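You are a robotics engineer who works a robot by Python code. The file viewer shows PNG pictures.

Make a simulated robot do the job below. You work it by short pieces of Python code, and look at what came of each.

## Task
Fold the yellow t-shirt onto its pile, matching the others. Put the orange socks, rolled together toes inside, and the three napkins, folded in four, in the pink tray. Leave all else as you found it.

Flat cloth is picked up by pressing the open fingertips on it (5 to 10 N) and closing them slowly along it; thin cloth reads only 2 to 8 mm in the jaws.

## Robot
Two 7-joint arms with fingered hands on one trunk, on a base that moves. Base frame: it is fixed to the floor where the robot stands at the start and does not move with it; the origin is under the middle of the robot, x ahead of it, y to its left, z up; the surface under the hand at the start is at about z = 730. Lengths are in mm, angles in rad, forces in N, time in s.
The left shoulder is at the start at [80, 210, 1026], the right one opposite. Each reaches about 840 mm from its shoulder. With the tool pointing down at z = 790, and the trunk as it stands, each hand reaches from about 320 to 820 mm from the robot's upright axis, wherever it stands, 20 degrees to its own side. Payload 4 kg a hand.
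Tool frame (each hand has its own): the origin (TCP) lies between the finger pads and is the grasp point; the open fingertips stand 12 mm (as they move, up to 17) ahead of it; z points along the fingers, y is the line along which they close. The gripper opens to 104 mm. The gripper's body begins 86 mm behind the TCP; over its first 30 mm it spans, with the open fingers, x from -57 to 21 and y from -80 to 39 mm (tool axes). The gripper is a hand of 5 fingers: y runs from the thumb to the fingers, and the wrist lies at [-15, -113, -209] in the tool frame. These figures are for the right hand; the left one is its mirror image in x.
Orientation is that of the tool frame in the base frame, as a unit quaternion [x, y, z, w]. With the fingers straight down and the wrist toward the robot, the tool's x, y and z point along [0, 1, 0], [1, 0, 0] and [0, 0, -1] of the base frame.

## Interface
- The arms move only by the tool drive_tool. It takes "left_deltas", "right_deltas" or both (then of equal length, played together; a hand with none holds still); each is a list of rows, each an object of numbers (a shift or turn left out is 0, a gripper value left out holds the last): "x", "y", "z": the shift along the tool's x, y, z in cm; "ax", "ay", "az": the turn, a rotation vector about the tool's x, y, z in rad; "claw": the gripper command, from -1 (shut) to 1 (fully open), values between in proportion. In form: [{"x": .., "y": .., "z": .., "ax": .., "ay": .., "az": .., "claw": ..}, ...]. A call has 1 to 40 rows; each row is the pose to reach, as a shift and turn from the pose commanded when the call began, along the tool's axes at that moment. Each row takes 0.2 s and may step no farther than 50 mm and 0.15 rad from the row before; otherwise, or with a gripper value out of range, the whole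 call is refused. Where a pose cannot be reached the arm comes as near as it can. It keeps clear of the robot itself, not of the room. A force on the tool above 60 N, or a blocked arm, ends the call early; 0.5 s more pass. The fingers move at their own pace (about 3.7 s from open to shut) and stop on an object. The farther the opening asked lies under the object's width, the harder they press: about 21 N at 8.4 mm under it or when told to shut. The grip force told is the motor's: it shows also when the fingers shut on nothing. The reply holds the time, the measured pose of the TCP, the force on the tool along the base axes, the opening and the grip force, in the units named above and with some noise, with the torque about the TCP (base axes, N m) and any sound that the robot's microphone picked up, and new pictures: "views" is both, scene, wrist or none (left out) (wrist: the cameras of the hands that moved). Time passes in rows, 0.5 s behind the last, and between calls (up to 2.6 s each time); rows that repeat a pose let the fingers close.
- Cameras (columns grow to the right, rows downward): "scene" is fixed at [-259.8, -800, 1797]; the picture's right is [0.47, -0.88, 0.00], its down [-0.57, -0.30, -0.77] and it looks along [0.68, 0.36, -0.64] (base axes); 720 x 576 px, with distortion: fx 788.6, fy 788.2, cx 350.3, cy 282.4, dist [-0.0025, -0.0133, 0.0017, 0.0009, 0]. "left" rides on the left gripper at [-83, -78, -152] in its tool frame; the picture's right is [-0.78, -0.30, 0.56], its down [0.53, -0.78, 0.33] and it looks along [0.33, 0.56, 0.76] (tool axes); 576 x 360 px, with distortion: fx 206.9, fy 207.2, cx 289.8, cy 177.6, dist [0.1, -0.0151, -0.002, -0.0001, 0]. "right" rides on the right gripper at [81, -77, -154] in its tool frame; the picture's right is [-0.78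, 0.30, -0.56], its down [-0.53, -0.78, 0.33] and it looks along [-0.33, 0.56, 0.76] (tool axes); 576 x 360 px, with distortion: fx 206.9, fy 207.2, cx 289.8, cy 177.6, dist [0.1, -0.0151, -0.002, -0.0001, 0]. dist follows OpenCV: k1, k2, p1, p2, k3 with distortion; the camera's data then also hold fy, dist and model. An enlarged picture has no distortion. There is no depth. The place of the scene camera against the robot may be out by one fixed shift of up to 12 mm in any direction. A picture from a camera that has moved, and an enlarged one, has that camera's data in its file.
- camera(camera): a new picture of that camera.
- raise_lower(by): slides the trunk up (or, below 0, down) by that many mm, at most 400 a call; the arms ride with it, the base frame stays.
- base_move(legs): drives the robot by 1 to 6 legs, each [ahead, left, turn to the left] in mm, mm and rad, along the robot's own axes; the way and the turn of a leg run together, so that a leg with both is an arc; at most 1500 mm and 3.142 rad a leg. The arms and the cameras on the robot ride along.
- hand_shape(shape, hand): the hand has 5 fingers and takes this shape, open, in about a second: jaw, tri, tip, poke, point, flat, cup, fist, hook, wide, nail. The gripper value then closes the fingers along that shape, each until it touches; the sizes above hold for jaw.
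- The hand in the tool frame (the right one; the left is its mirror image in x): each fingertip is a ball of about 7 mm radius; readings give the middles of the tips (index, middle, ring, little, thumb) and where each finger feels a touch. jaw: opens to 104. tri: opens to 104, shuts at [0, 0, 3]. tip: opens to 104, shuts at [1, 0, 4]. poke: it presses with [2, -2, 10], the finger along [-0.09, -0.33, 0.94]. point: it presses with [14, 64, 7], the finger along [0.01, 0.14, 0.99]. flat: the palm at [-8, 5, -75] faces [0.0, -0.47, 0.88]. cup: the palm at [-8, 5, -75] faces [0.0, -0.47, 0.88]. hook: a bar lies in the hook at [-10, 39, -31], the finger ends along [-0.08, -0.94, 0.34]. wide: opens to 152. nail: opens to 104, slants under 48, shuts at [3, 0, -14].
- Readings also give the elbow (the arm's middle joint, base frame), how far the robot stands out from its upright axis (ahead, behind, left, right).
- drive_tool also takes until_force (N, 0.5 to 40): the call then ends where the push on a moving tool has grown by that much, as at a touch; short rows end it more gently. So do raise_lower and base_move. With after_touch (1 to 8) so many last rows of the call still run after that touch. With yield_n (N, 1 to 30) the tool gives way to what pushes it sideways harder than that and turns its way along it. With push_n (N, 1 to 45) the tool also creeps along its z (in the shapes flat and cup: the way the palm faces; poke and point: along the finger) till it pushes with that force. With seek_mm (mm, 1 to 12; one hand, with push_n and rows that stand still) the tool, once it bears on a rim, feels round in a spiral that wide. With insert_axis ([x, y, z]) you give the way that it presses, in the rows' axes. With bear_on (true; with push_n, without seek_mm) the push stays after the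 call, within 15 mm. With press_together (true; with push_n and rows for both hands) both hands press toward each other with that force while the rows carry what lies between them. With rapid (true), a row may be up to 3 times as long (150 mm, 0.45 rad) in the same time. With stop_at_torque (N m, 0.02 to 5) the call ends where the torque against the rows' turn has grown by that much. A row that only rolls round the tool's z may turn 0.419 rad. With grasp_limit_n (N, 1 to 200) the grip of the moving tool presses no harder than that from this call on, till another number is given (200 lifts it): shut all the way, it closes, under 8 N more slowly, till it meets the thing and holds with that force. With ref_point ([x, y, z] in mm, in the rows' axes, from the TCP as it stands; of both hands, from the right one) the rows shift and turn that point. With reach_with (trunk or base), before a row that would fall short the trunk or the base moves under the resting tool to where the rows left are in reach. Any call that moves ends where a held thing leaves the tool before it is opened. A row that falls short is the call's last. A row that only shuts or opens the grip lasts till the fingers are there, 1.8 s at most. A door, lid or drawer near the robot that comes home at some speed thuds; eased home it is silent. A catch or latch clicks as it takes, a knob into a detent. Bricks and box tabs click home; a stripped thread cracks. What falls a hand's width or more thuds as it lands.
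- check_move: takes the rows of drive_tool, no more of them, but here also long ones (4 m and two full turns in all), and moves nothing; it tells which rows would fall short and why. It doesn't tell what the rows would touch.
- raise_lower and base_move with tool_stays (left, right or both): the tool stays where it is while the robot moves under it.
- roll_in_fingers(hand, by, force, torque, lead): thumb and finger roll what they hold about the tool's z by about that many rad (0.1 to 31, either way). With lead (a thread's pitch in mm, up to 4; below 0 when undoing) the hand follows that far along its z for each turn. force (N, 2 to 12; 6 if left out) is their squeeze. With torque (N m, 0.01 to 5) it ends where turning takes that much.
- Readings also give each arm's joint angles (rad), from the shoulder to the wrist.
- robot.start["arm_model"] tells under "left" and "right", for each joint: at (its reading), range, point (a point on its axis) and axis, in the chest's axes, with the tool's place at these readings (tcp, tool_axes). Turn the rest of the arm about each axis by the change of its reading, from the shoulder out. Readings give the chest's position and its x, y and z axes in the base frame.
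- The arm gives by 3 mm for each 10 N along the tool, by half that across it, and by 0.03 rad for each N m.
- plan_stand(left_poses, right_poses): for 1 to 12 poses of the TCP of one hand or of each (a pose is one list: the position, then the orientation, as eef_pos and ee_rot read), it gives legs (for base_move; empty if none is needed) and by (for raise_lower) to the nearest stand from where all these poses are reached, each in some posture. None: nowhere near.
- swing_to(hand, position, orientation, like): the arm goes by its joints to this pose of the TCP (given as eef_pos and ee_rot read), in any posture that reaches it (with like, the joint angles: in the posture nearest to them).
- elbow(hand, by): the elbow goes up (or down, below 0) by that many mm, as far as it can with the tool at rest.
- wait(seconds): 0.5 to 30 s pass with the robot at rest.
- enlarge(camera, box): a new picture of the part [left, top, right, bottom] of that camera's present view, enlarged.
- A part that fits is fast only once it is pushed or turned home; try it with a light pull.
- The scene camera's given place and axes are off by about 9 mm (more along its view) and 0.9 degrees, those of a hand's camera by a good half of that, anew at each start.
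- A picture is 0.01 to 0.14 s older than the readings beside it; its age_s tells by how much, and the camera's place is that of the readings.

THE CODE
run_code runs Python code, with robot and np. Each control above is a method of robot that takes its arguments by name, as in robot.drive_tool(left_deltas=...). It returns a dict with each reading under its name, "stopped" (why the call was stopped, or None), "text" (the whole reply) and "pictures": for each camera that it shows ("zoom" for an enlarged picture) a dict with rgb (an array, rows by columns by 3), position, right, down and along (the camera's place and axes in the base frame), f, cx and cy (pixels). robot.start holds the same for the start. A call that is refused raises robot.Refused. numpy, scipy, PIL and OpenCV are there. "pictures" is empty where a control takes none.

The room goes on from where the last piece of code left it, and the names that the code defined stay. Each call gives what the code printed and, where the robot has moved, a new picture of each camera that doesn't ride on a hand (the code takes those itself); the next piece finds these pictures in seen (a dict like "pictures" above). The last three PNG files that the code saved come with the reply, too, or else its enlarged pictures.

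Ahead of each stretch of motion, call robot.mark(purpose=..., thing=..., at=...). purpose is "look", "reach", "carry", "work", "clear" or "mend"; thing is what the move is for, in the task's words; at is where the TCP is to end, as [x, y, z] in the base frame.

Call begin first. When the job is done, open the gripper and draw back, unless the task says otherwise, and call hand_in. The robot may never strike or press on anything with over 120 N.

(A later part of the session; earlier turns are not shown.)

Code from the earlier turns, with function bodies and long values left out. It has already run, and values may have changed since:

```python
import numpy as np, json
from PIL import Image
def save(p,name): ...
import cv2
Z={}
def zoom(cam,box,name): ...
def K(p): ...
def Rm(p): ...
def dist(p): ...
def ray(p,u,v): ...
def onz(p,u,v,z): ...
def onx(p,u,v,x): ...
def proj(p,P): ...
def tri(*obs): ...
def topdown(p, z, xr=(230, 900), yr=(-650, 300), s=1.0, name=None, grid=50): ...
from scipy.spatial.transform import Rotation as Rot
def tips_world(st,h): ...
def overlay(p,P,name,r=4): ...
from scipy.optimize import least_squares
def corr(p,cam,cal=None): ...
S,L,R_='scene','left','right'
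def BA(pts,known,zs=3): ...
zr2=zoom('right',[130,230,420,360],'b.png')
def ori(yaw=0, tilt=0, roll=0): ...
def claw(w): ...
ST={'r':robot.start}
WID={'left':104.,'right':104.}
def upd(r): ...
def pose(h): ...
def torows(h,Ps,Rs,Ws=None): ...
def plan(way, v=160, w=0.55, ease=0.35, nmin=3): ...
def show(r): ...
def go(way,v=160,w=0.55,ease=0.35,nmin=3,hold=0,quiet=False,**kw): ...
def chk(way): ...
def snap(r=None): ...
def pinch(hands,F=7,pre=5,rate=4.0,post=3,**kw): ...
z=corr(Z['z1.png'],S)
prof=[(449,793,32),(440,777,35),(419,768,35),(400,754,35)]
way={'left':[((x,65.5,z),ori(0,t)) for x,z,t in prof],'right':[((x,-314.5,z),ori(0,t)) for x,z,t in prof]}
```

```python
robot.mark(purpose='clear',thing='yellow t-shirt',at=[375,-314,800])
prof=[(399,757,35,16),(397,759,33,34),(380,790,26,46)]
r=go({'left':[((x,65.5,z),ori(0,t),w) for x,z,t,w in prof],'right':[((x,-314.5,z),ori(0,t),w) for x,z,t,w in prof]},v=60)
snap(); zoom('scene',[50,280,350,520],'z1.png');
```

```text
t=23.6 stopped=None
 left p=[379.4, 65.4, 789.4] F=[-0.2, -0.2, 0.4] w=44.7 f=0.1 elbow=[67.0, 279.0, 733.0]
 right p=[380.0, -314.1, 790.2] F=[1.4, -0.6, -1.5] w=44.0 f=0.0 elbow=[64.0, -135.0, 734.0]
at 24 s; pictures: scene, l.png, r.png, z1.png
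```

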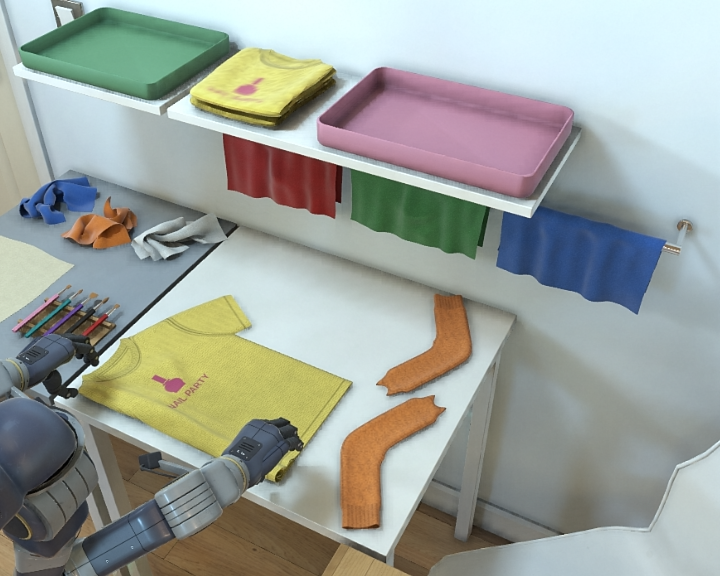

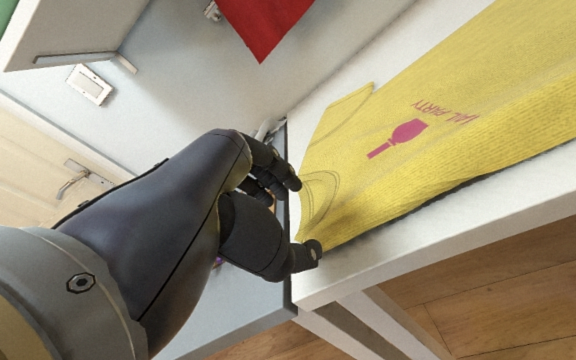

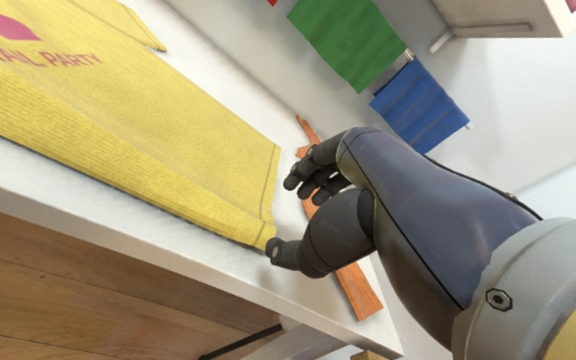

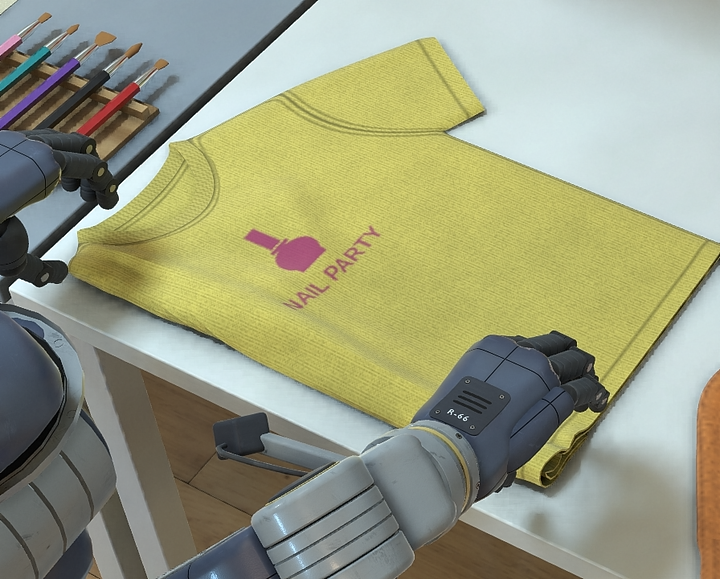

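```python
def scene():
    Z['S']=corr(robot.camera(camera='scene')['pictures']['scene'],S); return Z['S']
def zc_(cam,box,name):
    p=zoom(cam,box,name); Z[name]=corr(p,cam); return Z[name]
zc_('scene',[240,410,340,500],'z1.png')
topdown(scene(),737,xr=(320,780),yr=(-400,160),s=1.6,name='a.png')
topdown(Z['right'],737,xr=(320,780),yr=(-400,160),s=1.6,name='b.png');
```

```text
at 24 s; pictures: z1.png, a.png, b.png
```

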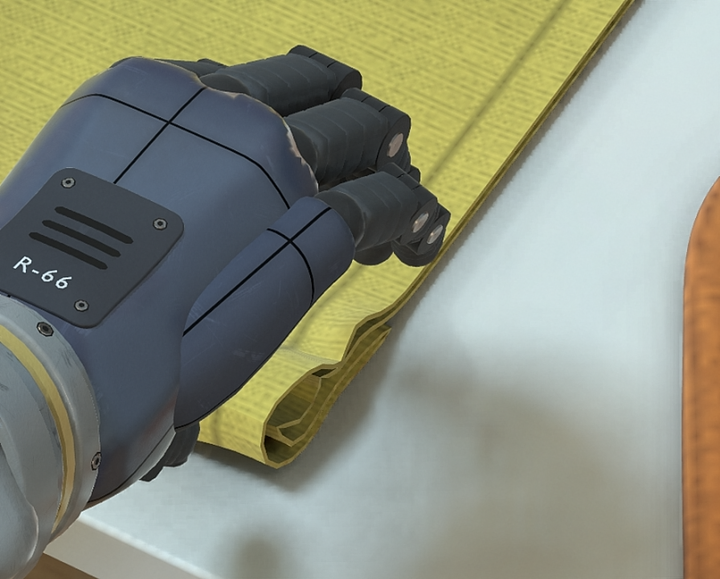

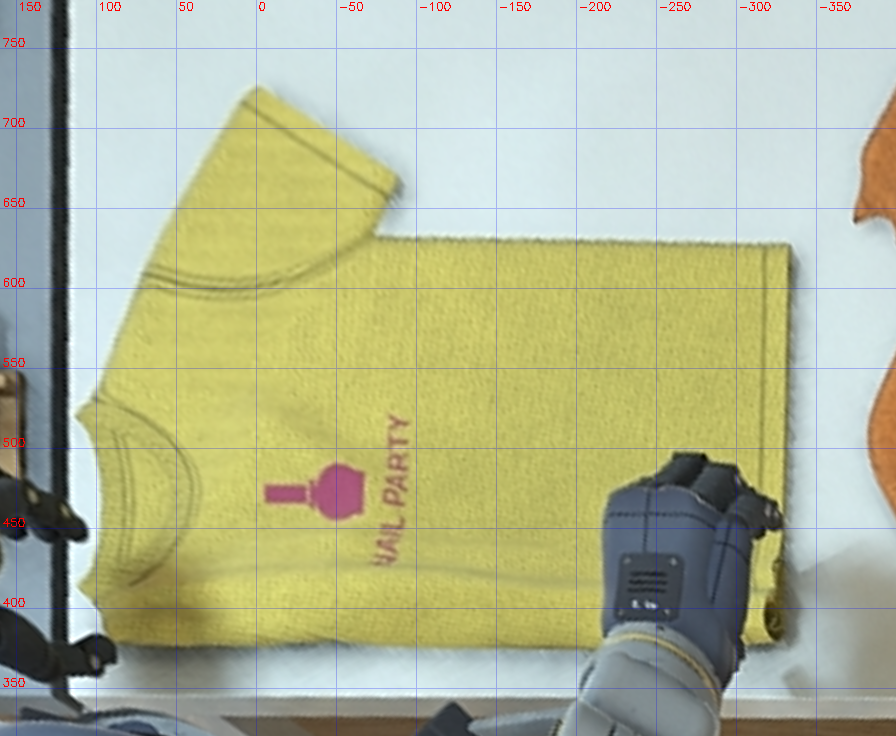

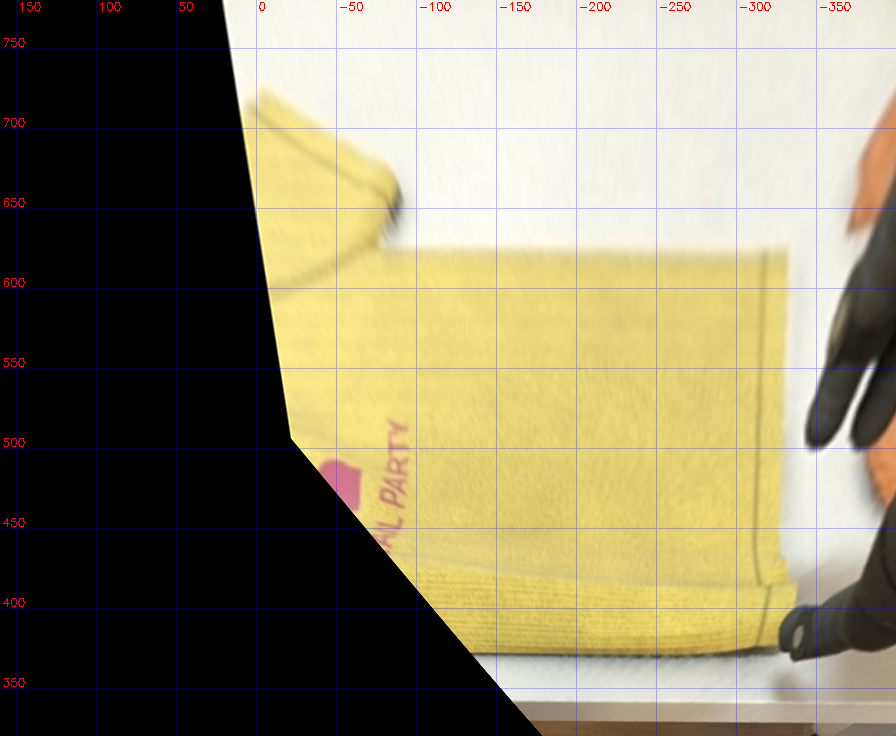

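```python
robot.mark(purpose='reach',thing='yellow t-shirt, far fold line at shoulder and hem',at=[551,-311,745])
r=go({'left':[((450,62,815),ori(0,14),54),((540,60,790),ori(),64),((553,59,754),ori(),64)],'right':[((450,-313,815),ori(0,14),54),((538,-311,790),ori(),64),((551,-311,754),ori(),64)]})
def pinch(hands,F=7,pre=4,rate=4.0,post=3,shift=0,**kw):
    # shift: mm along tool y during closing (negative keeps the thumb in place)
    w0=max(WID[h] for h in hands); n=int(np.ceil(w0/rate)); args={}
    for h in hands:
        s=shift[h] if isinstance(shift,dict) else shift
        args[h+'_deltas']=[dict(x=0.) for _ in range(pre)]+[dict(y=s/10*min(1,(i+1)/(n-1)),claw=claw(WID[h]*(1-(i+1)/n))) for i in range(n)]+[dict(y=s/10,claw=-1.) for _ in range(post)]
    r=upd(robot.drive_tool(**args,push_n=F,**kw))
    for h in hands: WID[h]=0.
    show(r); return r
r=pinch(['left','right'],pre=5,shift=-31)
snap(); zoom('scene',[50,260,370,516],'z1.png');
```

```text
t=26.6 stopped=None
 left p=[552.8, 59.2, 753.7] F=[0.9, -1.3, -2.1] w=64.7 f=0.1 elbow=[190.0, 48.0, 797.0]
 right p=[551.0, -311.1, 755.0] F=[-1.0, -0.3, 0.6] w=64.9 f=0.0 elbow=[190.0, -368.0, 795.0]
t=31.9 stopped=None
 left p=[522.4, 58.9, 743.5] F=[0.9, 0.0, 7.5] w=12.3 f=20.6 elbow=[162.0, 61.0, 778.0]
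 right p=[521.2, -310.8, 742.9] F=[0.5, 2.5, 7.3] w=11.0 f=21.0 elbow=[161.0, -355.0, 775.0]
at 32 s; pictures: scene, l.png, r.png, z1.png
```

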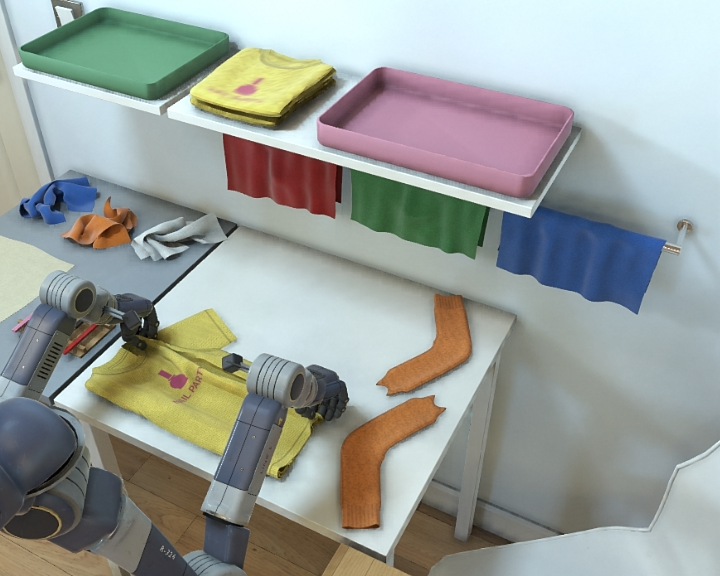

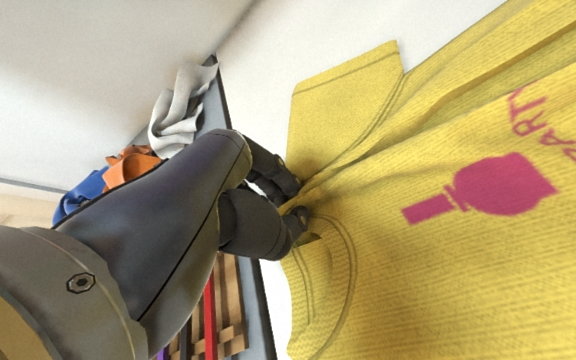

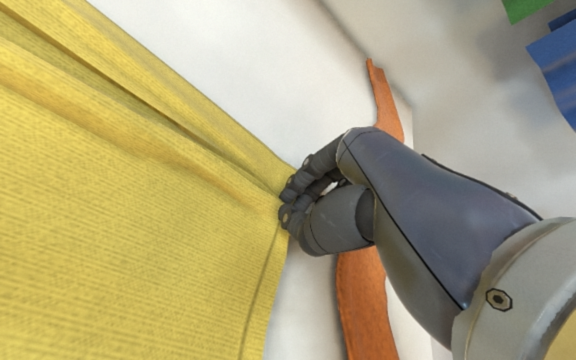

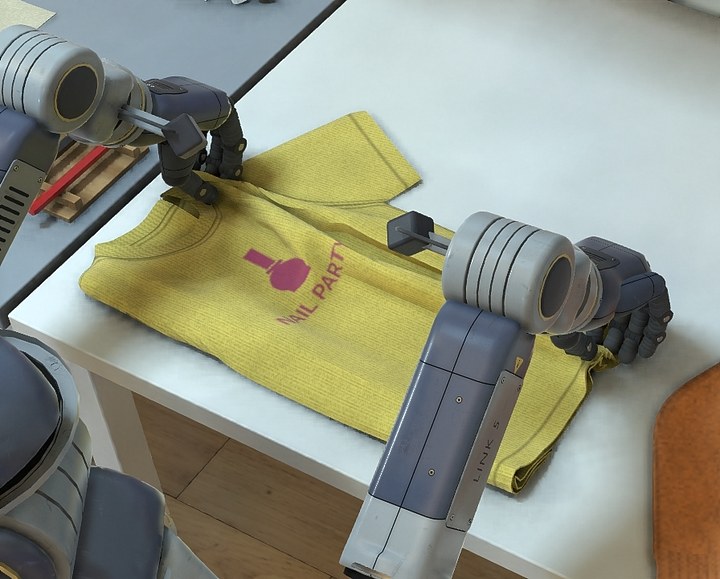

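```python
zc_('scene',[280,385,360,449],'z1.png'); zc_('right',[230,140,350,260],'z2.png'); zc_('left',[240,150,380,280],'z3.png'); print(r['left_fingertips'],r['right_fingertips'])
```

```text
[[-5.8, 14.1, 3.7], [11.0, 13.0, 3.6], [28.6, 10.6, 0.0], [43.3, 12.2, -11.5], [-3.3, -2.0, -1.5]] [[4.9, 14.9, 4.0], [-11.7, 13.9, 2.9], [-26.6, 9.3, 0.3], [-42.4, 11.6, -12.3], [2.0, -0.9, -1.1]]
at 32 s; pictures: z1.png, z2.png, z3.png
```

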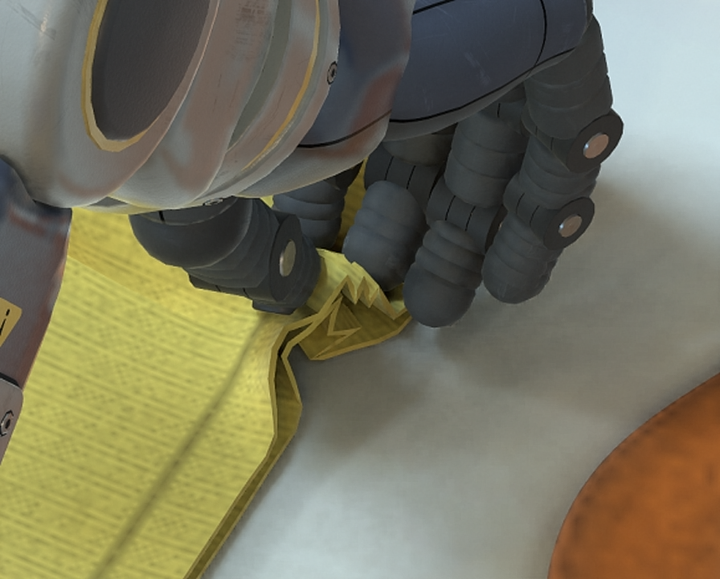

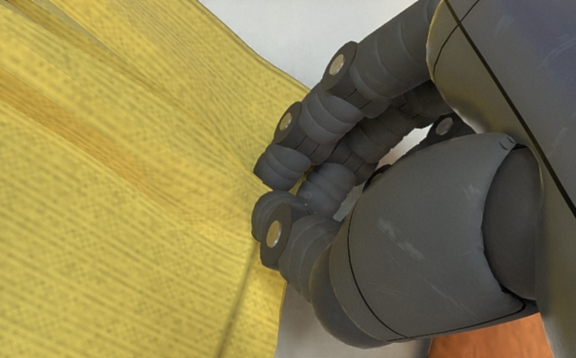

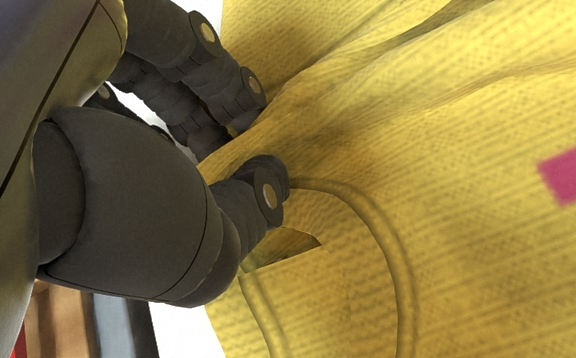

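```python
OFF={'left':np.zeros(3),'right':np.zeros(3)}
def pose(h):
    r=ST['r']; return np.array(r[h+'_eef_pos'],float)+OFF[h],Rot.from_quat(r[h+'_ee_rot'])
def upd(r):
    if 'left_eef_pos' in r:
        ST['r']=r
        for h in OFF:
            fz=r[h+'_ft_force'][2]; OFF[h]=np.array([0,0,-0.45*fz if fz>4.5 else 0.])
    return r
upd(ST['r'])
robot.mark(purpose='work',thing='yellow t-shirt, fold the far side under',at=[392,-313,888])
prof=[(517,765,0),(505,800,0),(476,842,0),(432,875,0),(392,888,0)]
way={'left':[((x,61,z),ori(0,t)) for x,z,t in prof],'right':[((x,-313,z),ori(0,t)) for x,z,t in prof]}
r=go({h:w[:2] for h,w in way.items()},v=80)
print(r['stopped'])
if not r['stopped'] and min(r['left_gripper_width'],r['right_gripper_width'])>3:
    r=go({h:w[2:] for h,w in way.items()},v=90)
snap(); zoom('scene',[30,240,370,512],'z1.png');
```

```text
t=34.0 stopped=None
 left p=[504.9, 61.1, 799.4] F=[0.2, -2.6, -1.6] w=10.3 f=21.4 elbow=[182.0, 43.0, 797.0]
 right p=[504.7, -313.0, 799.6] F=[-0.5, 2.0, 2.1] w=8.6 f=21.0 elbow=[186.0, -376.0, 798.0]
None
t=37.0 stopped=None
 left p=[392.5, 61.5, 887.3] F=[1.4, -0.1, -1.8] w=10.3 f=21.6 elbow=[128.0, -37.0, 862.0]
 right p=[391.9, -313.2, 887.7] F=[-1.3, 1.1, 1.3] w=8.6 f=21.1 elbow=[133.0, -464.0, 873.0]
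at 37 s; pictures: scene, l.png, r.png, z1.png
```

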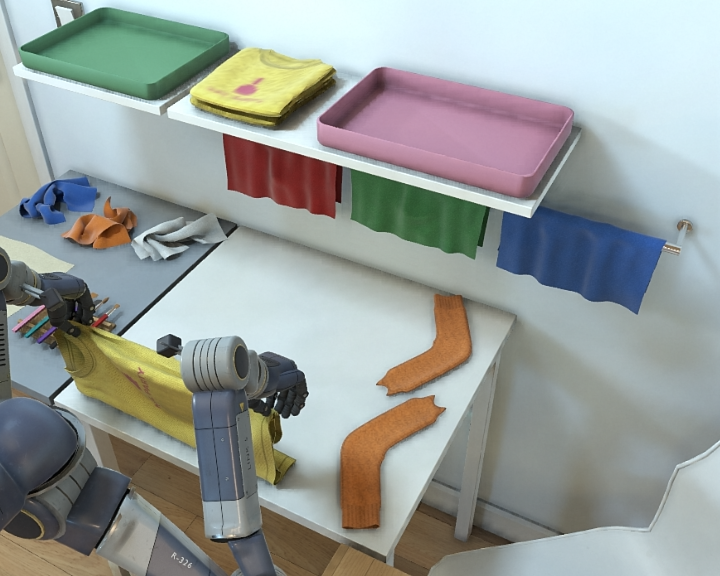

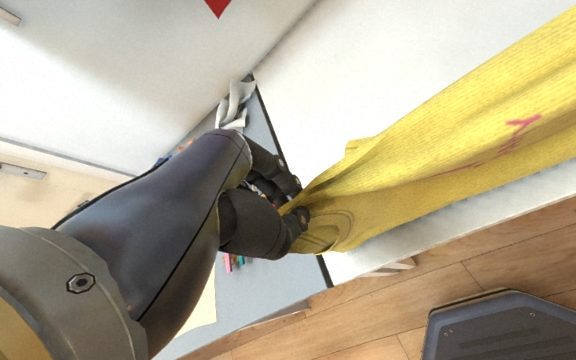

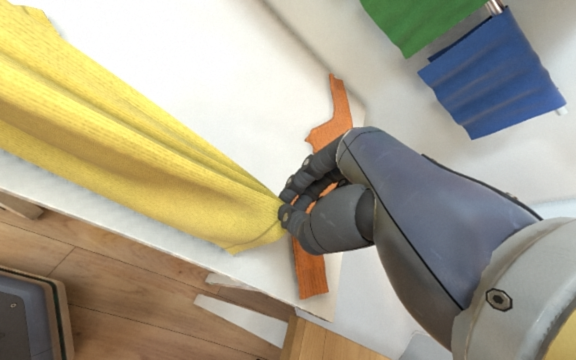

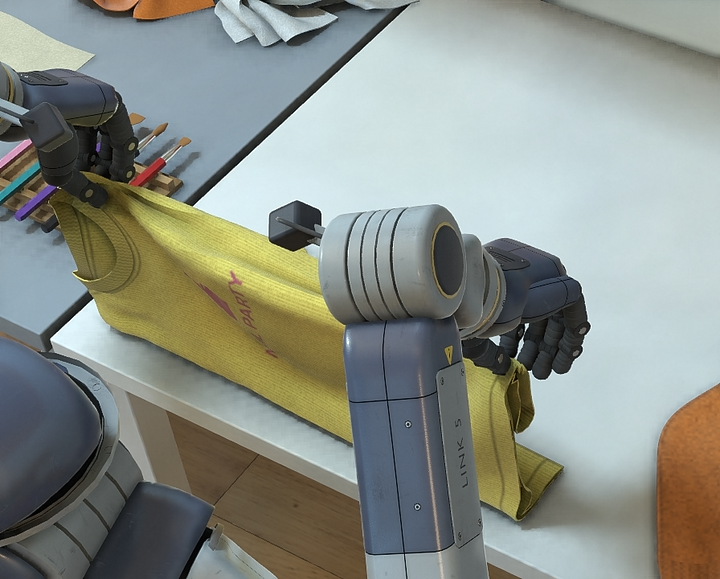

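```python
zc_('scene',[240,395,330,495],'z1.png'); zc_('left',[280,110,420,270],'z2.png'); zc_('right',[0,0,160,100],'z3.png');
```

```text
at 38 s; pictures: z1.png, z2.png, z3.png
```

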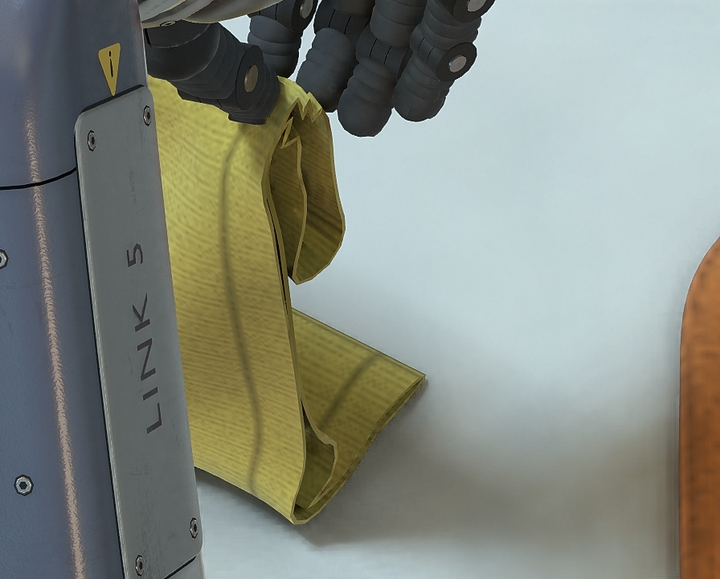

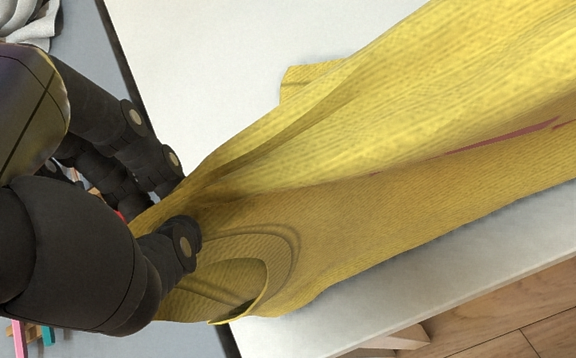

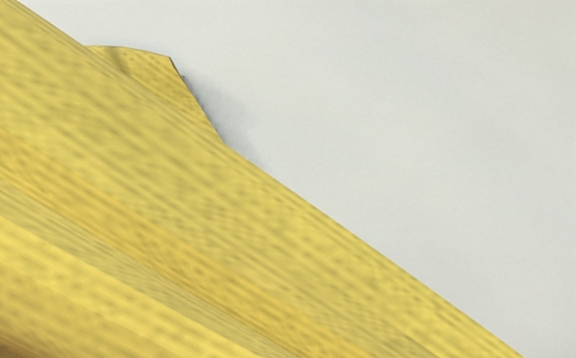

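```python
print(tri((Z['z2.png'],289,66),(Z['z3.png'],170,56)), onz(Z['z2.png'],289,66,735).round(), onz(Z['z3.png'],170,56,735).round())
print('flap1 hem',onz(Z['z1.png'],425,376,734).round(),'loop',onz(Z['z1.png'],296,523,735).round())
o,d=ray(Z['z1.png'],296,283); print('flap2 hem corner',(o+d*(-333-o[1])/d[1]).round())
o,d=ray(Z['z1.png'],343,235); print('flap2 bulge',(o+d*(-333-o[1])/d[1]).round())
```

```text
(array([531.4,  -3.8, 740.4]), [0.2, 0.2]) [535.  -4. 735.] [535.   0. 735.]
flap1 hem [ 433. -331.  734.] loop [ 373. -326.  735.]
flap2 hem corner [ 374. -333.  842.]
flap2 bulge [ 397. -333.  836.]
at 38 s; pictures: none, as the robot has not moved
```

```python
robot.mark(purpose='work',thing='yellow t-shirt, fold the far side under',at=[530,-313,755])
profL=[(386,903,0),(388,897,0),(430,886,-4),(470,863,-10),(500,831,-16),(516,796,-22),(524,773,-25),(530,755,-25)]
profR=[(388,892,0),(390,890,0),(430,882,-4),(470,861,-10),(500,830,-16),(516,796,-22),(524,773,-25),(530,755,-25)]
way={'left':[((x,61.5,z),ori(0,t)) for x,z,t in profL],'right':[((x,-313.5,z),ori(0,t)) for x,z,t in profR]}
r=go({h:w[:1] for h,w in way.items()},v=60,hold=1)
pa=robot.camera(camera='left')['pictures']['left']; save(pa,'a.png')
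r=go({h:w[1:5] for h,w in way.items()},v=80)
snap(); zoom('scene',[30,240,370,512],'z1.png');
```

```text
t=38.8 stopped=None
 left p=[385.8, 61.9, 902.9] F=[-0.4, -1.7, -1.3] w=10.3 f=20.7 elbow=[113.0, -61.0, 898.0]
 right p=[387.9, -313.0, 892.0] F=[0.9, 0.9, 0.3] w=8.6 f=20.9 elbow=[113.0, -481.0, 899.0]
t=41.5 stopped=None
 left p=[499.7, 61.5, 831.0] F=[0.2, -1.0, -0.7] w=9.9 f=21.0 elbow=[206.0, -47.0, 932.1]
 right p=[499.9, -313.8, 829.8] F=[-1.1, 2.8, 1.6] w=8.1 f=21.1 elbow=[211.0, -467.0, 940.1]
at 42 s; pictures: scene, l.png, r.png, z1.png
```

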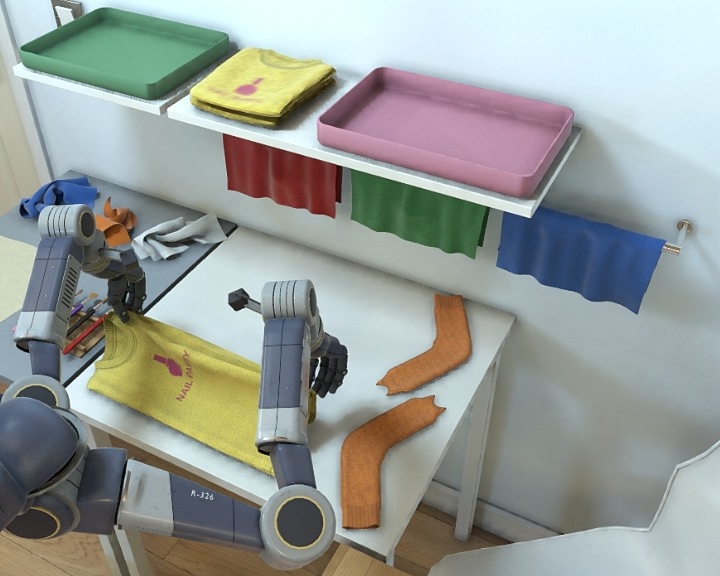

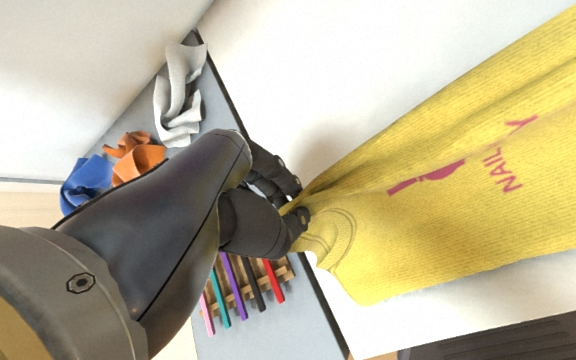

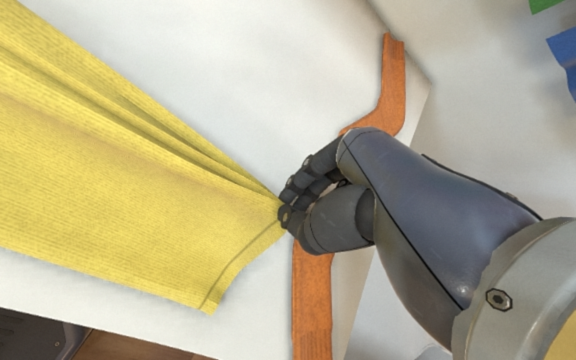

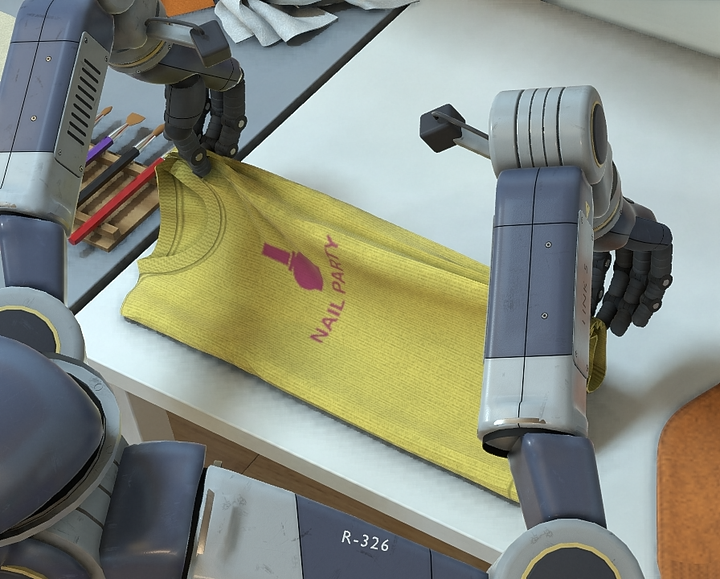

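```python
print(onz(Z['left'],361,305,741).round(),onz(Z['right'],214,314,741).round())
r=go({h:w[5:] for h,w in way.items()},v=60)
snap(); topdown(scene(),742,xr=(320,700),yr=(-400,160),s=1.6,name='a.png');
```

```text
[397.  81. 741.] [ 385. -329.  741.]
t=43.9 stopped=None
 left p=[529.8, 61.4, 755.3] F=[-1.2, -0.8, -0.3] w=5.9 f=21.5 elbow=[239.0, -20.0, 917.0]
 right p=[530.6, -313.8, 755.1] F=[-2.3, 1.1, -0.3] w=8.1 f=20.9 elbow=[243.0, -442.0, 925.0]
at 44 s; pictures: scene, l.png, r.png, a.png
```

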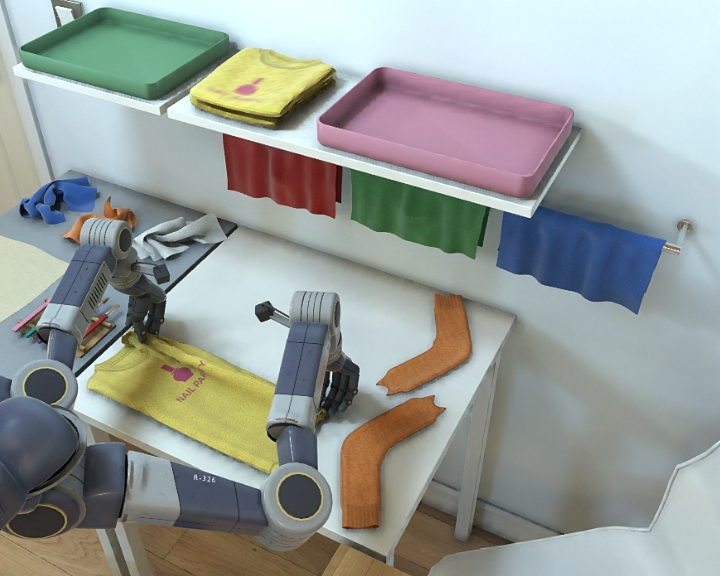

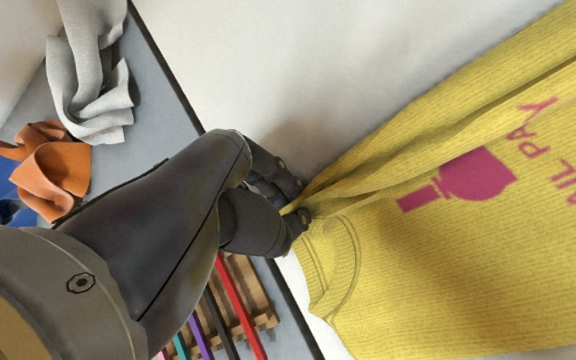

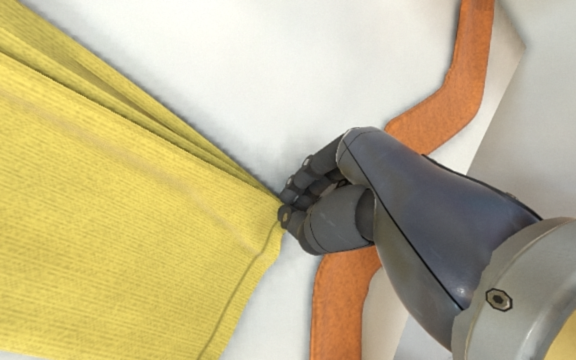

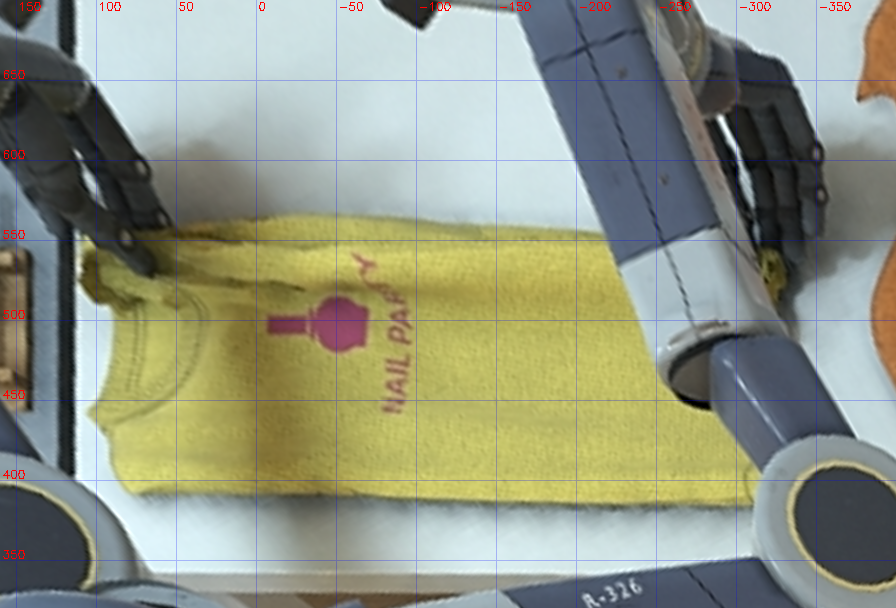

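```python
robot.mark(purpose='clear',thing='yellow t-shirt',at=[555,-314,830])
prof=[(536,756,-25,18),(546,758,-25,38),(558,785,-18,50),(556,830,-5,60)]
r=go({'left':[((x,61.5,z),ori(0,t),w) for x,z,t,w in prof],'right':[((x,-314,z),ori(0,t),w) for x,z,t,w in prof]},v=80)
snap(); topdown(scene(),745,xr=(320,700),yr=(-400,160),s=1.6,name='a.png');
```

```text
t=47.0 stopped=None
 left p=[556.2, 61.6, 830.3] F=[0.0, 0.6, -1.9] w=59.2 f=0.0 elbow=[214.0, -39.0, 923.0]
 right p=[556.1, -314.2, 830.5] F=[0.1, 1.3, 1.5] w=59.2 f=0.1 elbow=[217.0, -461.0, 932.0]
at 47 s; pictures: scene, l.png, r.png, a.png
```

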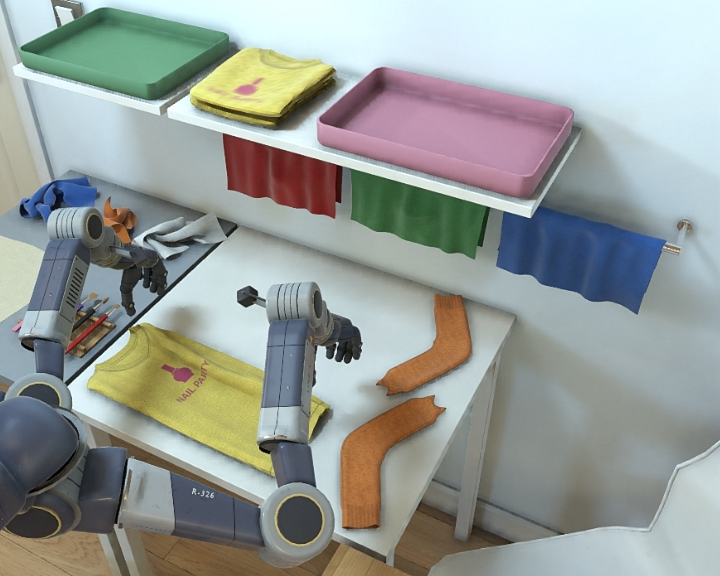

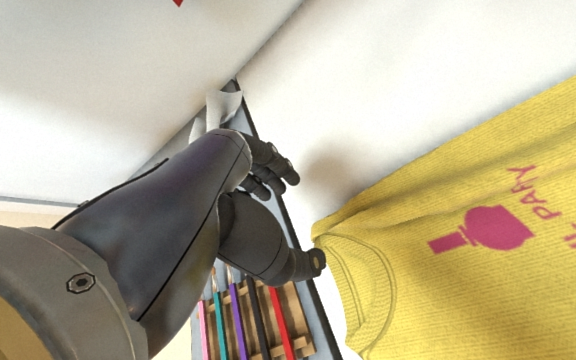

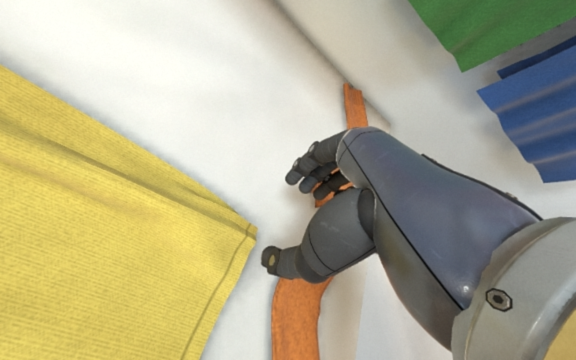

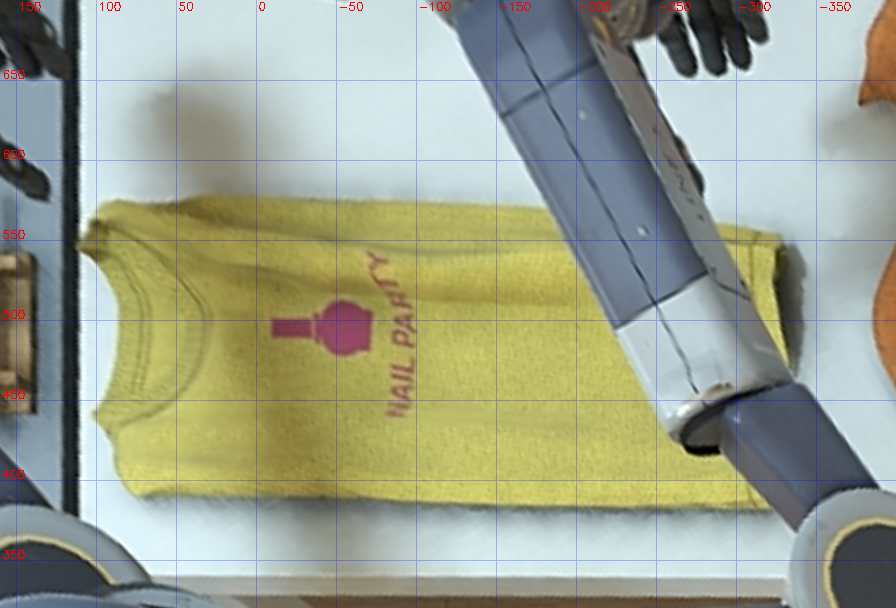

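```python
zc_('scene',[280,375,360,460],'z1.png'); zc_('scene',[80,305,280,465],'z2.png'); zc_('left',[290,60,576,360],'z3.png');
```

```text
at 47 s; pictures: z1.png, z2.png, z3.png
```

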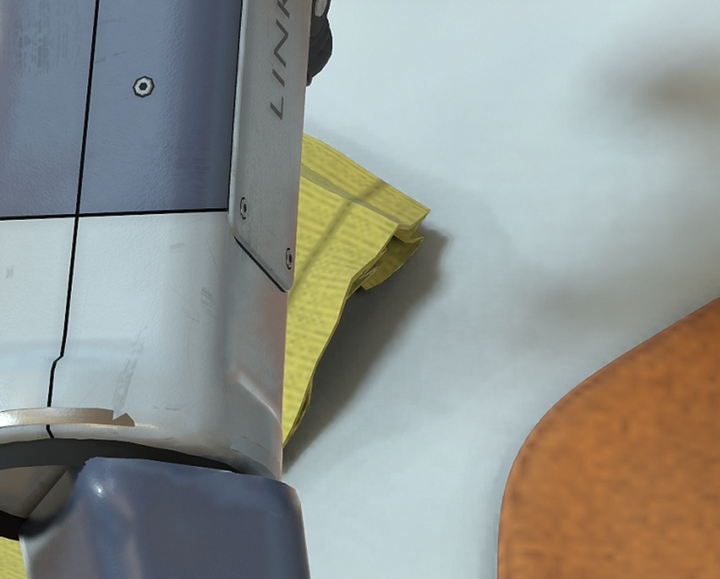

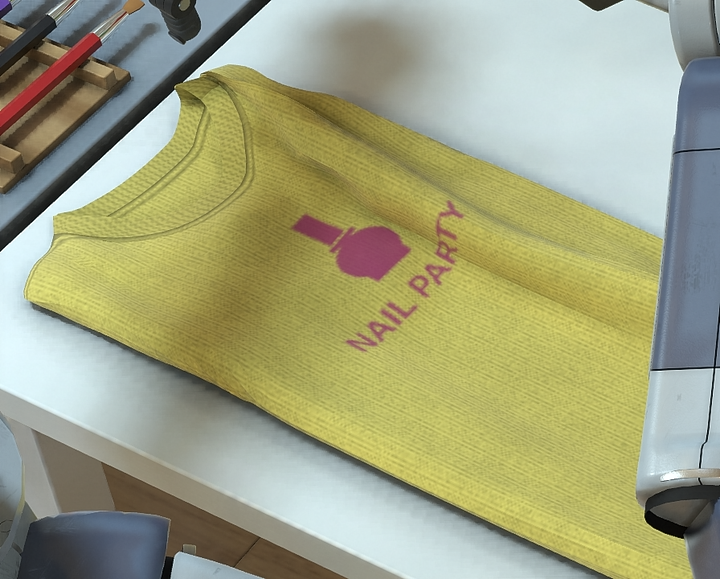

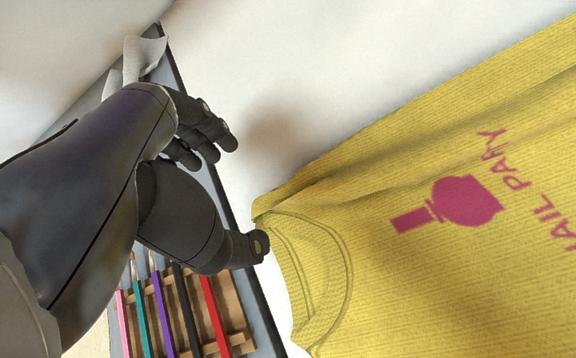

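```python
a,b,c=Z['z1.png'],Z['z2.png'],Z['z3.png']
zr=zc_('right',[150,170,310,330],'z4.png')
print('cap',tri((b,298,222),(c,396,227)),'Y',tri((b,452,202),(c,478,132)),'bottle base',tri((b,396,263),(c,497,198)),'collar tip',tri((b,177,86),(c,252,222)))
print('hem far',tri((a,430,210),(Z['right'],257,228)),tri((a,398,224),(Z['right'],255,239)))
```

```text
cap (array([494.8, -11.6, 745. ]), [0.5, 0.5]) Y (array([526.9, -86.8, 765.7]), [0.1, 0.1]) bottle base (array([489.5, -74.5, 749.2]), [2.1, 2.1]) collar tip (array([543.8,  99.3, 750.5]), [5.9, 5.9])
hem far (array([ 555.5, -326.9,  740. ]), [1.0, 1.0]) (array([ 540.4, -326.4,  749.9]), [0.7, 0.7])
at 47 s; pictures: z4.png
```

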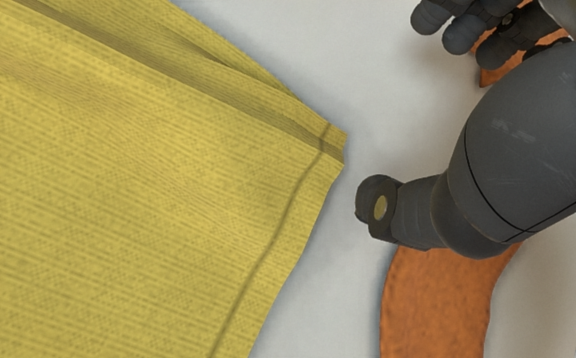

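```python
Lg=ori(75,2,10); Rg=ori(105,2,-10)
wayA={'left':[((470,-10,830),ori(35,0,6),70),((415,-105,800),ori(70,2,10),76),((411,-113,765),Lg,76)],
      'right':[((570,-240,835),ori(50,0,-6),70),((552,-122,805),ori(100,2,-10),76),((548,-113,768),Rg,76)]}
r=chk({'left':wayA['left']+[((411,-113,748),Lg),((411,-113,965),Lg),((430,-45,975),ori(30,2,10)),((500,5,980),ori(-15,2,10))],
       'right':wayA['right']+[((548,-113,748),Rg),((551,-113,965),Rg),((529,-144,975),ori(60,2,-10)),((500,-135,980),ori(15,2,-10))]})
def q(p,R): return list(map(float,p))+list(map(float,R.as_quat()))
for t in (20,40,60):
    r=robot.plan_stand(left_poses=[q((905,7,1405),ori(-15,t,10)),q((740,7,1215),ori(-15,35,10))],right_poses=[q((905,-133,1405),ori(15,t,-10)),q((740,-133,1215),ori(15,35,-10))]); print(t,r['text'])
```

```text
every row is in reach
left fingertips at the last pose, as now bent (base frame): [[534.0, -11.0, 978.0], [538.0, 5.0, 975.0], [544.0, 22.0, 976.0], [549.0, 38.0, 986.0], [463.0, 14.0, 975.0]]
right fingertips at the last pose, as now bent (base frame): [[534.0, -119.0, 978.0], [539.0, -135.0, 975.0], [543.0, -151.0, 977.0], [550.0, -167.0, 986.0], [464.0, -144.0, 976.0]]
20 legs: [[150.0, -150.0, 0.0]]
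by: 400.0
40 legs: [[150.0, -150.0, 0.0]]
by: 400.0
60 legs: [[150.0, -150.0, 0.0]]
by: 300.0
at 47 s; pictures: scene
```

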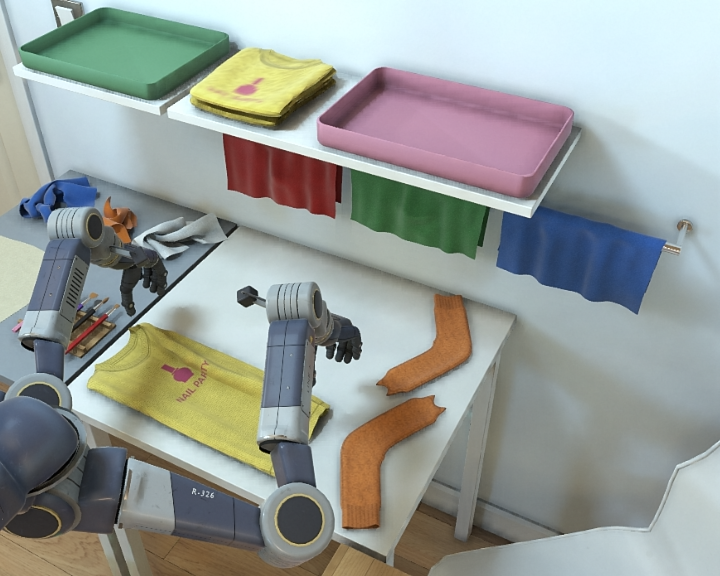

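```python
AM=robot.start['arm_model']
def fk(h,qq):
    m=AM[h]; R=np.eye(3); t=np.zeros(3); pts=[]
    for i in range(7):
        p=np.array(m['point'][i]); a=np.array(m['axis'][i]); a=a/np.linalg.norm(a)
        pts.append(R@p+t)
        Ri=Rot.from_rotvec(a*(qq[i]-m['at'][i])).as_matrix()
        t=R@(p-Ri@p)+t; R=R@Ri
    return R@np.array(m['tcp'])+t, R@np.array(m['tool_axes']).T, np.array(pts)
def ik(h,p,R,base=(0,0,0,0),q0=None,margin=0.05,tries=6):
    Rb=Rot.from_euler('z',base[2],degrees=True); pc=Rb.inv().apply(np.array(p,float)-[base[0],base[1],1024+base[3]]); Rc=(Rb.inv()*R).as_matrix()
    rg=np.array(AM[h]['range']); lo=rg[:,0]+margin; hi=rg[:,1]-margin; best=None; rng=np.random.default_rng(0)
    for k in range(tries):
        x0=np.clip(np.array(q0 if q0 is not None else AM[h]['at'])+(rng.normal(0,0.6,7) if k else 0),lo+1e-3,hi-1e-3)
        def f(x):
            P,Rr,_=fk(h,x); return np.r_[P-pc,200*Rot.from_matrix(Rr@Rc.T).as_rotvec(),0.3*(x-x0)]
        s=least_squares(f,x0,bounds=(lo,hi),max_nfev=60); e=np.linalg.norm(s.fun[:6])
        if best is None or e<best[0]: best=(e,s.x)
        if e<1: break
    pts=fk(h,best[1])[2]; return round(best[0],1),best[1].round(2),(Rb.apply(pts[3])+[base[0],base[1],1024+base[3]]).round()
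r=ST['r']
for h in('left','right'): print(fk(h,r[h+'_joint angles'])[0]+r['chest position'],r[h+'_eef_pos'])
for bx,by in((0,0),(50,-60),(70,-60),(90,-100)):
  for t in (30,45,60):
    print(bx,by,t,[ik(h,p,R,(bx,by,0,400))[:2][0] for h,p,R in(('left',(905,7,1405),ori(-15,t,10)),('right',(905,-133,1405),ori(15,t,-10)))], ik('left',(905,7,1405),ori(-15,t,10),(bx,by,0,400))[1])
pa_=corr(pa,L); Image.fromarray(cv2.resize(pa['rgb'][200:360,320:576],None,fx=3,fy=3,interpolation=cv2.INTER_CUBIC)).save('a.png')
zc_('scene',[0,380,240,576],'z1.png');
```

```text
[555.71939775  63.0382112  832.4068839 ] [556.2, 61.6, 830.3]
[ 555.65708692 -312.97327909  834.92154585] [556.1, -314.2, 830.5]
0 0 30 [np.float64(52.4), np.float64(43.9)] [-0.2   1.65  0.48  0.08 -0.06 -0.46 -0.29]
0 0 45 [np.float64(31.3), np.float64(23.3)] [-0.2   1.59  0.74  0.08  0.16 -0.27 -0.79]
0 0 60 [np.float64(23.3), np.float64(15.8)] [-0.16  1.5  -0.18  0.08 -0.87  0.22  1.14]
50 -60 30 [np.float64(6.8), np.float64(6.2)] [-0.11  1.7   0.81  0.08 -0.27 -0.66 -0.43]
50 -60 45 [np.float64(0.0), np.float64(0.0)] [-0.26  1.54  1.09  0.44 -0.05 -0.62 -0.93]
50 -60 60 [np.float64(0.0), np.float64(0.0)] [-0.31  1.41  1.08  0.55  0.57 -0.58 -1.48]
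70 -60 30 [np.float64(0.0), np.float64(0.0)] [-0.21  1.67  1.08  0.3  -0.48 -0.78 -0.52]
70 -60 45 [np.float64(0.0), np.float64(0.0)] [-0.35  1.5   1.07  0.64 -0.04 -0.72 -0.92]
70 -60 60 [np.float64(0.0), np.float64(0.0)] [-0.38  1.35  1.03  0.73  0.54 -0.64 -1.37]
90 -100 30 [np.float64(0.0), np.float64(0.0)] [-0.27  1.64  1.14  0.56 -0.44 -0.94 -0.67]
90 -100 45 [np.float64(0.0), np.float64(0.0)] [-0.36  1.47  1.11  0.81 -0.01 -0.87 -0.98]
90 -100 60 [np.float64(0.0), np.float64(0.0)] [-0.37  1.3   1.03  0.88  0.52 -0.77 -1.31]
at 47 s; pictures: a.png, z1.png
```

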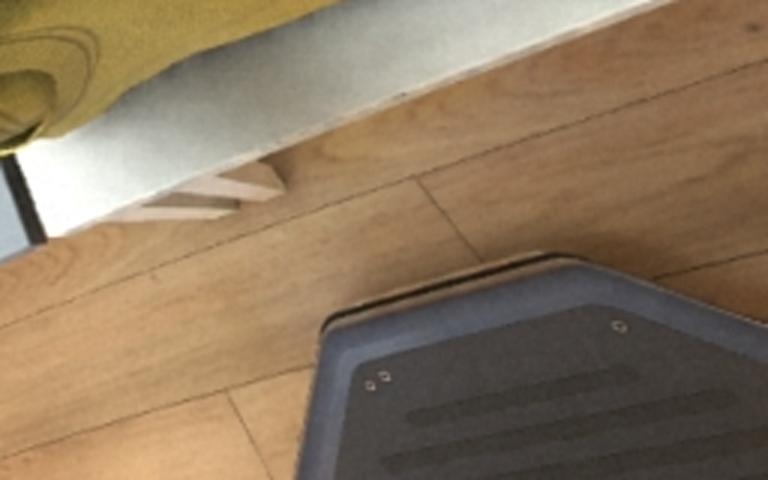

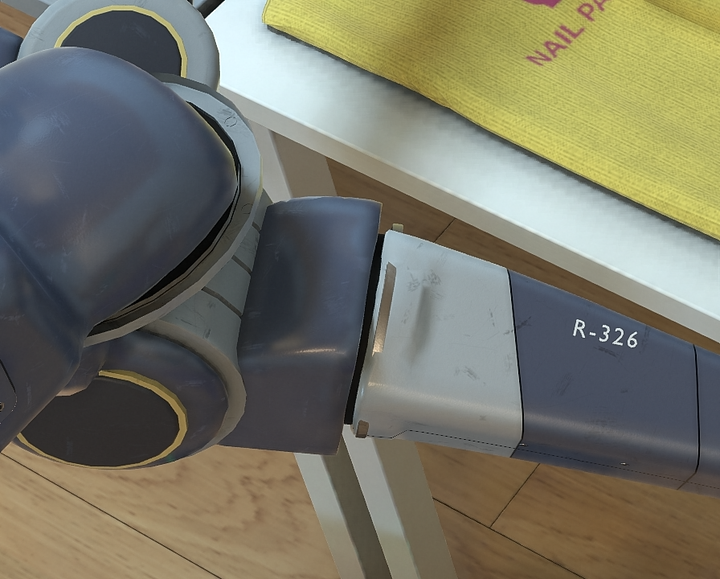

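```python
f=lambda u,v,z: onz(pa_,320+u/3,200+v/3,z).round()
print('leg white foot',f(287,191,0),f(266,160,0),f(262,200,0),'grey leg',f(240,210,0))
for z in (100,200,250): print(z,'base',f(322,325,z),f(560,253,z),f(768,322,z),f(297,480,z))
zr2c=corr(zr2,R_); print('right legs',onz(zr2c,78,178,0).round(),onz(zr2c,92,160,0).round(),onz(zr2c,53,220,0).round(),onz(zr2c,60,202,0).round())
```

```text
leg white foot [374.  76.   0.] [416.  77.   0.] [375. 110.   0.] grey leg [373. 141.   0.]
100 base [244. 115. 100.] [ 248. -110.  100.] [ 171. -194.  100.] [135. 220. 100.]
200 base [251. 102. 200.] [ 255. -100.  200.] [ 185. -175.  200.] [153. 196. 200.]
250 base [255.  95. 250.] [258. -95. 250.] [ 193. -165.  250.] [162. 184. 250.]
right legs [ 371. -497.    0.] [ 410. -503.    0.] [ 293. -496.    0.] [ 324. -491.    0.]
at 47 s; pictures: none, as the robot has not moved
```

```python
robot.mark(purpose='reach',thing='yellow t-shirt, middle line of the strip',at=[548,-113,768])
r=go(wayA,v=160,w=0.6)
print(r['left_joint angles'],r['right_joint angles'])
snap(); zoom('scene',[60,230,380,486],'z1.png');
```

```text
t=51.1 stopped=None
 left p=[411.9, -113.3, 763.5] F=[0.3, -0.4, -1.4] w=76.8 f=0.0 elbow=[81.0, -59.0, 892.0]
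 right p=[548.4, -112.3, 768.3] F=[-1.7, 0.3, 0.0] w=75.7 f=0.0 elbow=[346.0, -317.0, 936.0]
[-1.501, 1.141, 1.04, 1.066, -1.649, -1.812, 1.824] [0.321, 1.297, -1.096, 0.702, 1.733, -1.749, -1.393]
at 51 s; pictures: scene, l.png, r.png, z1.png
```

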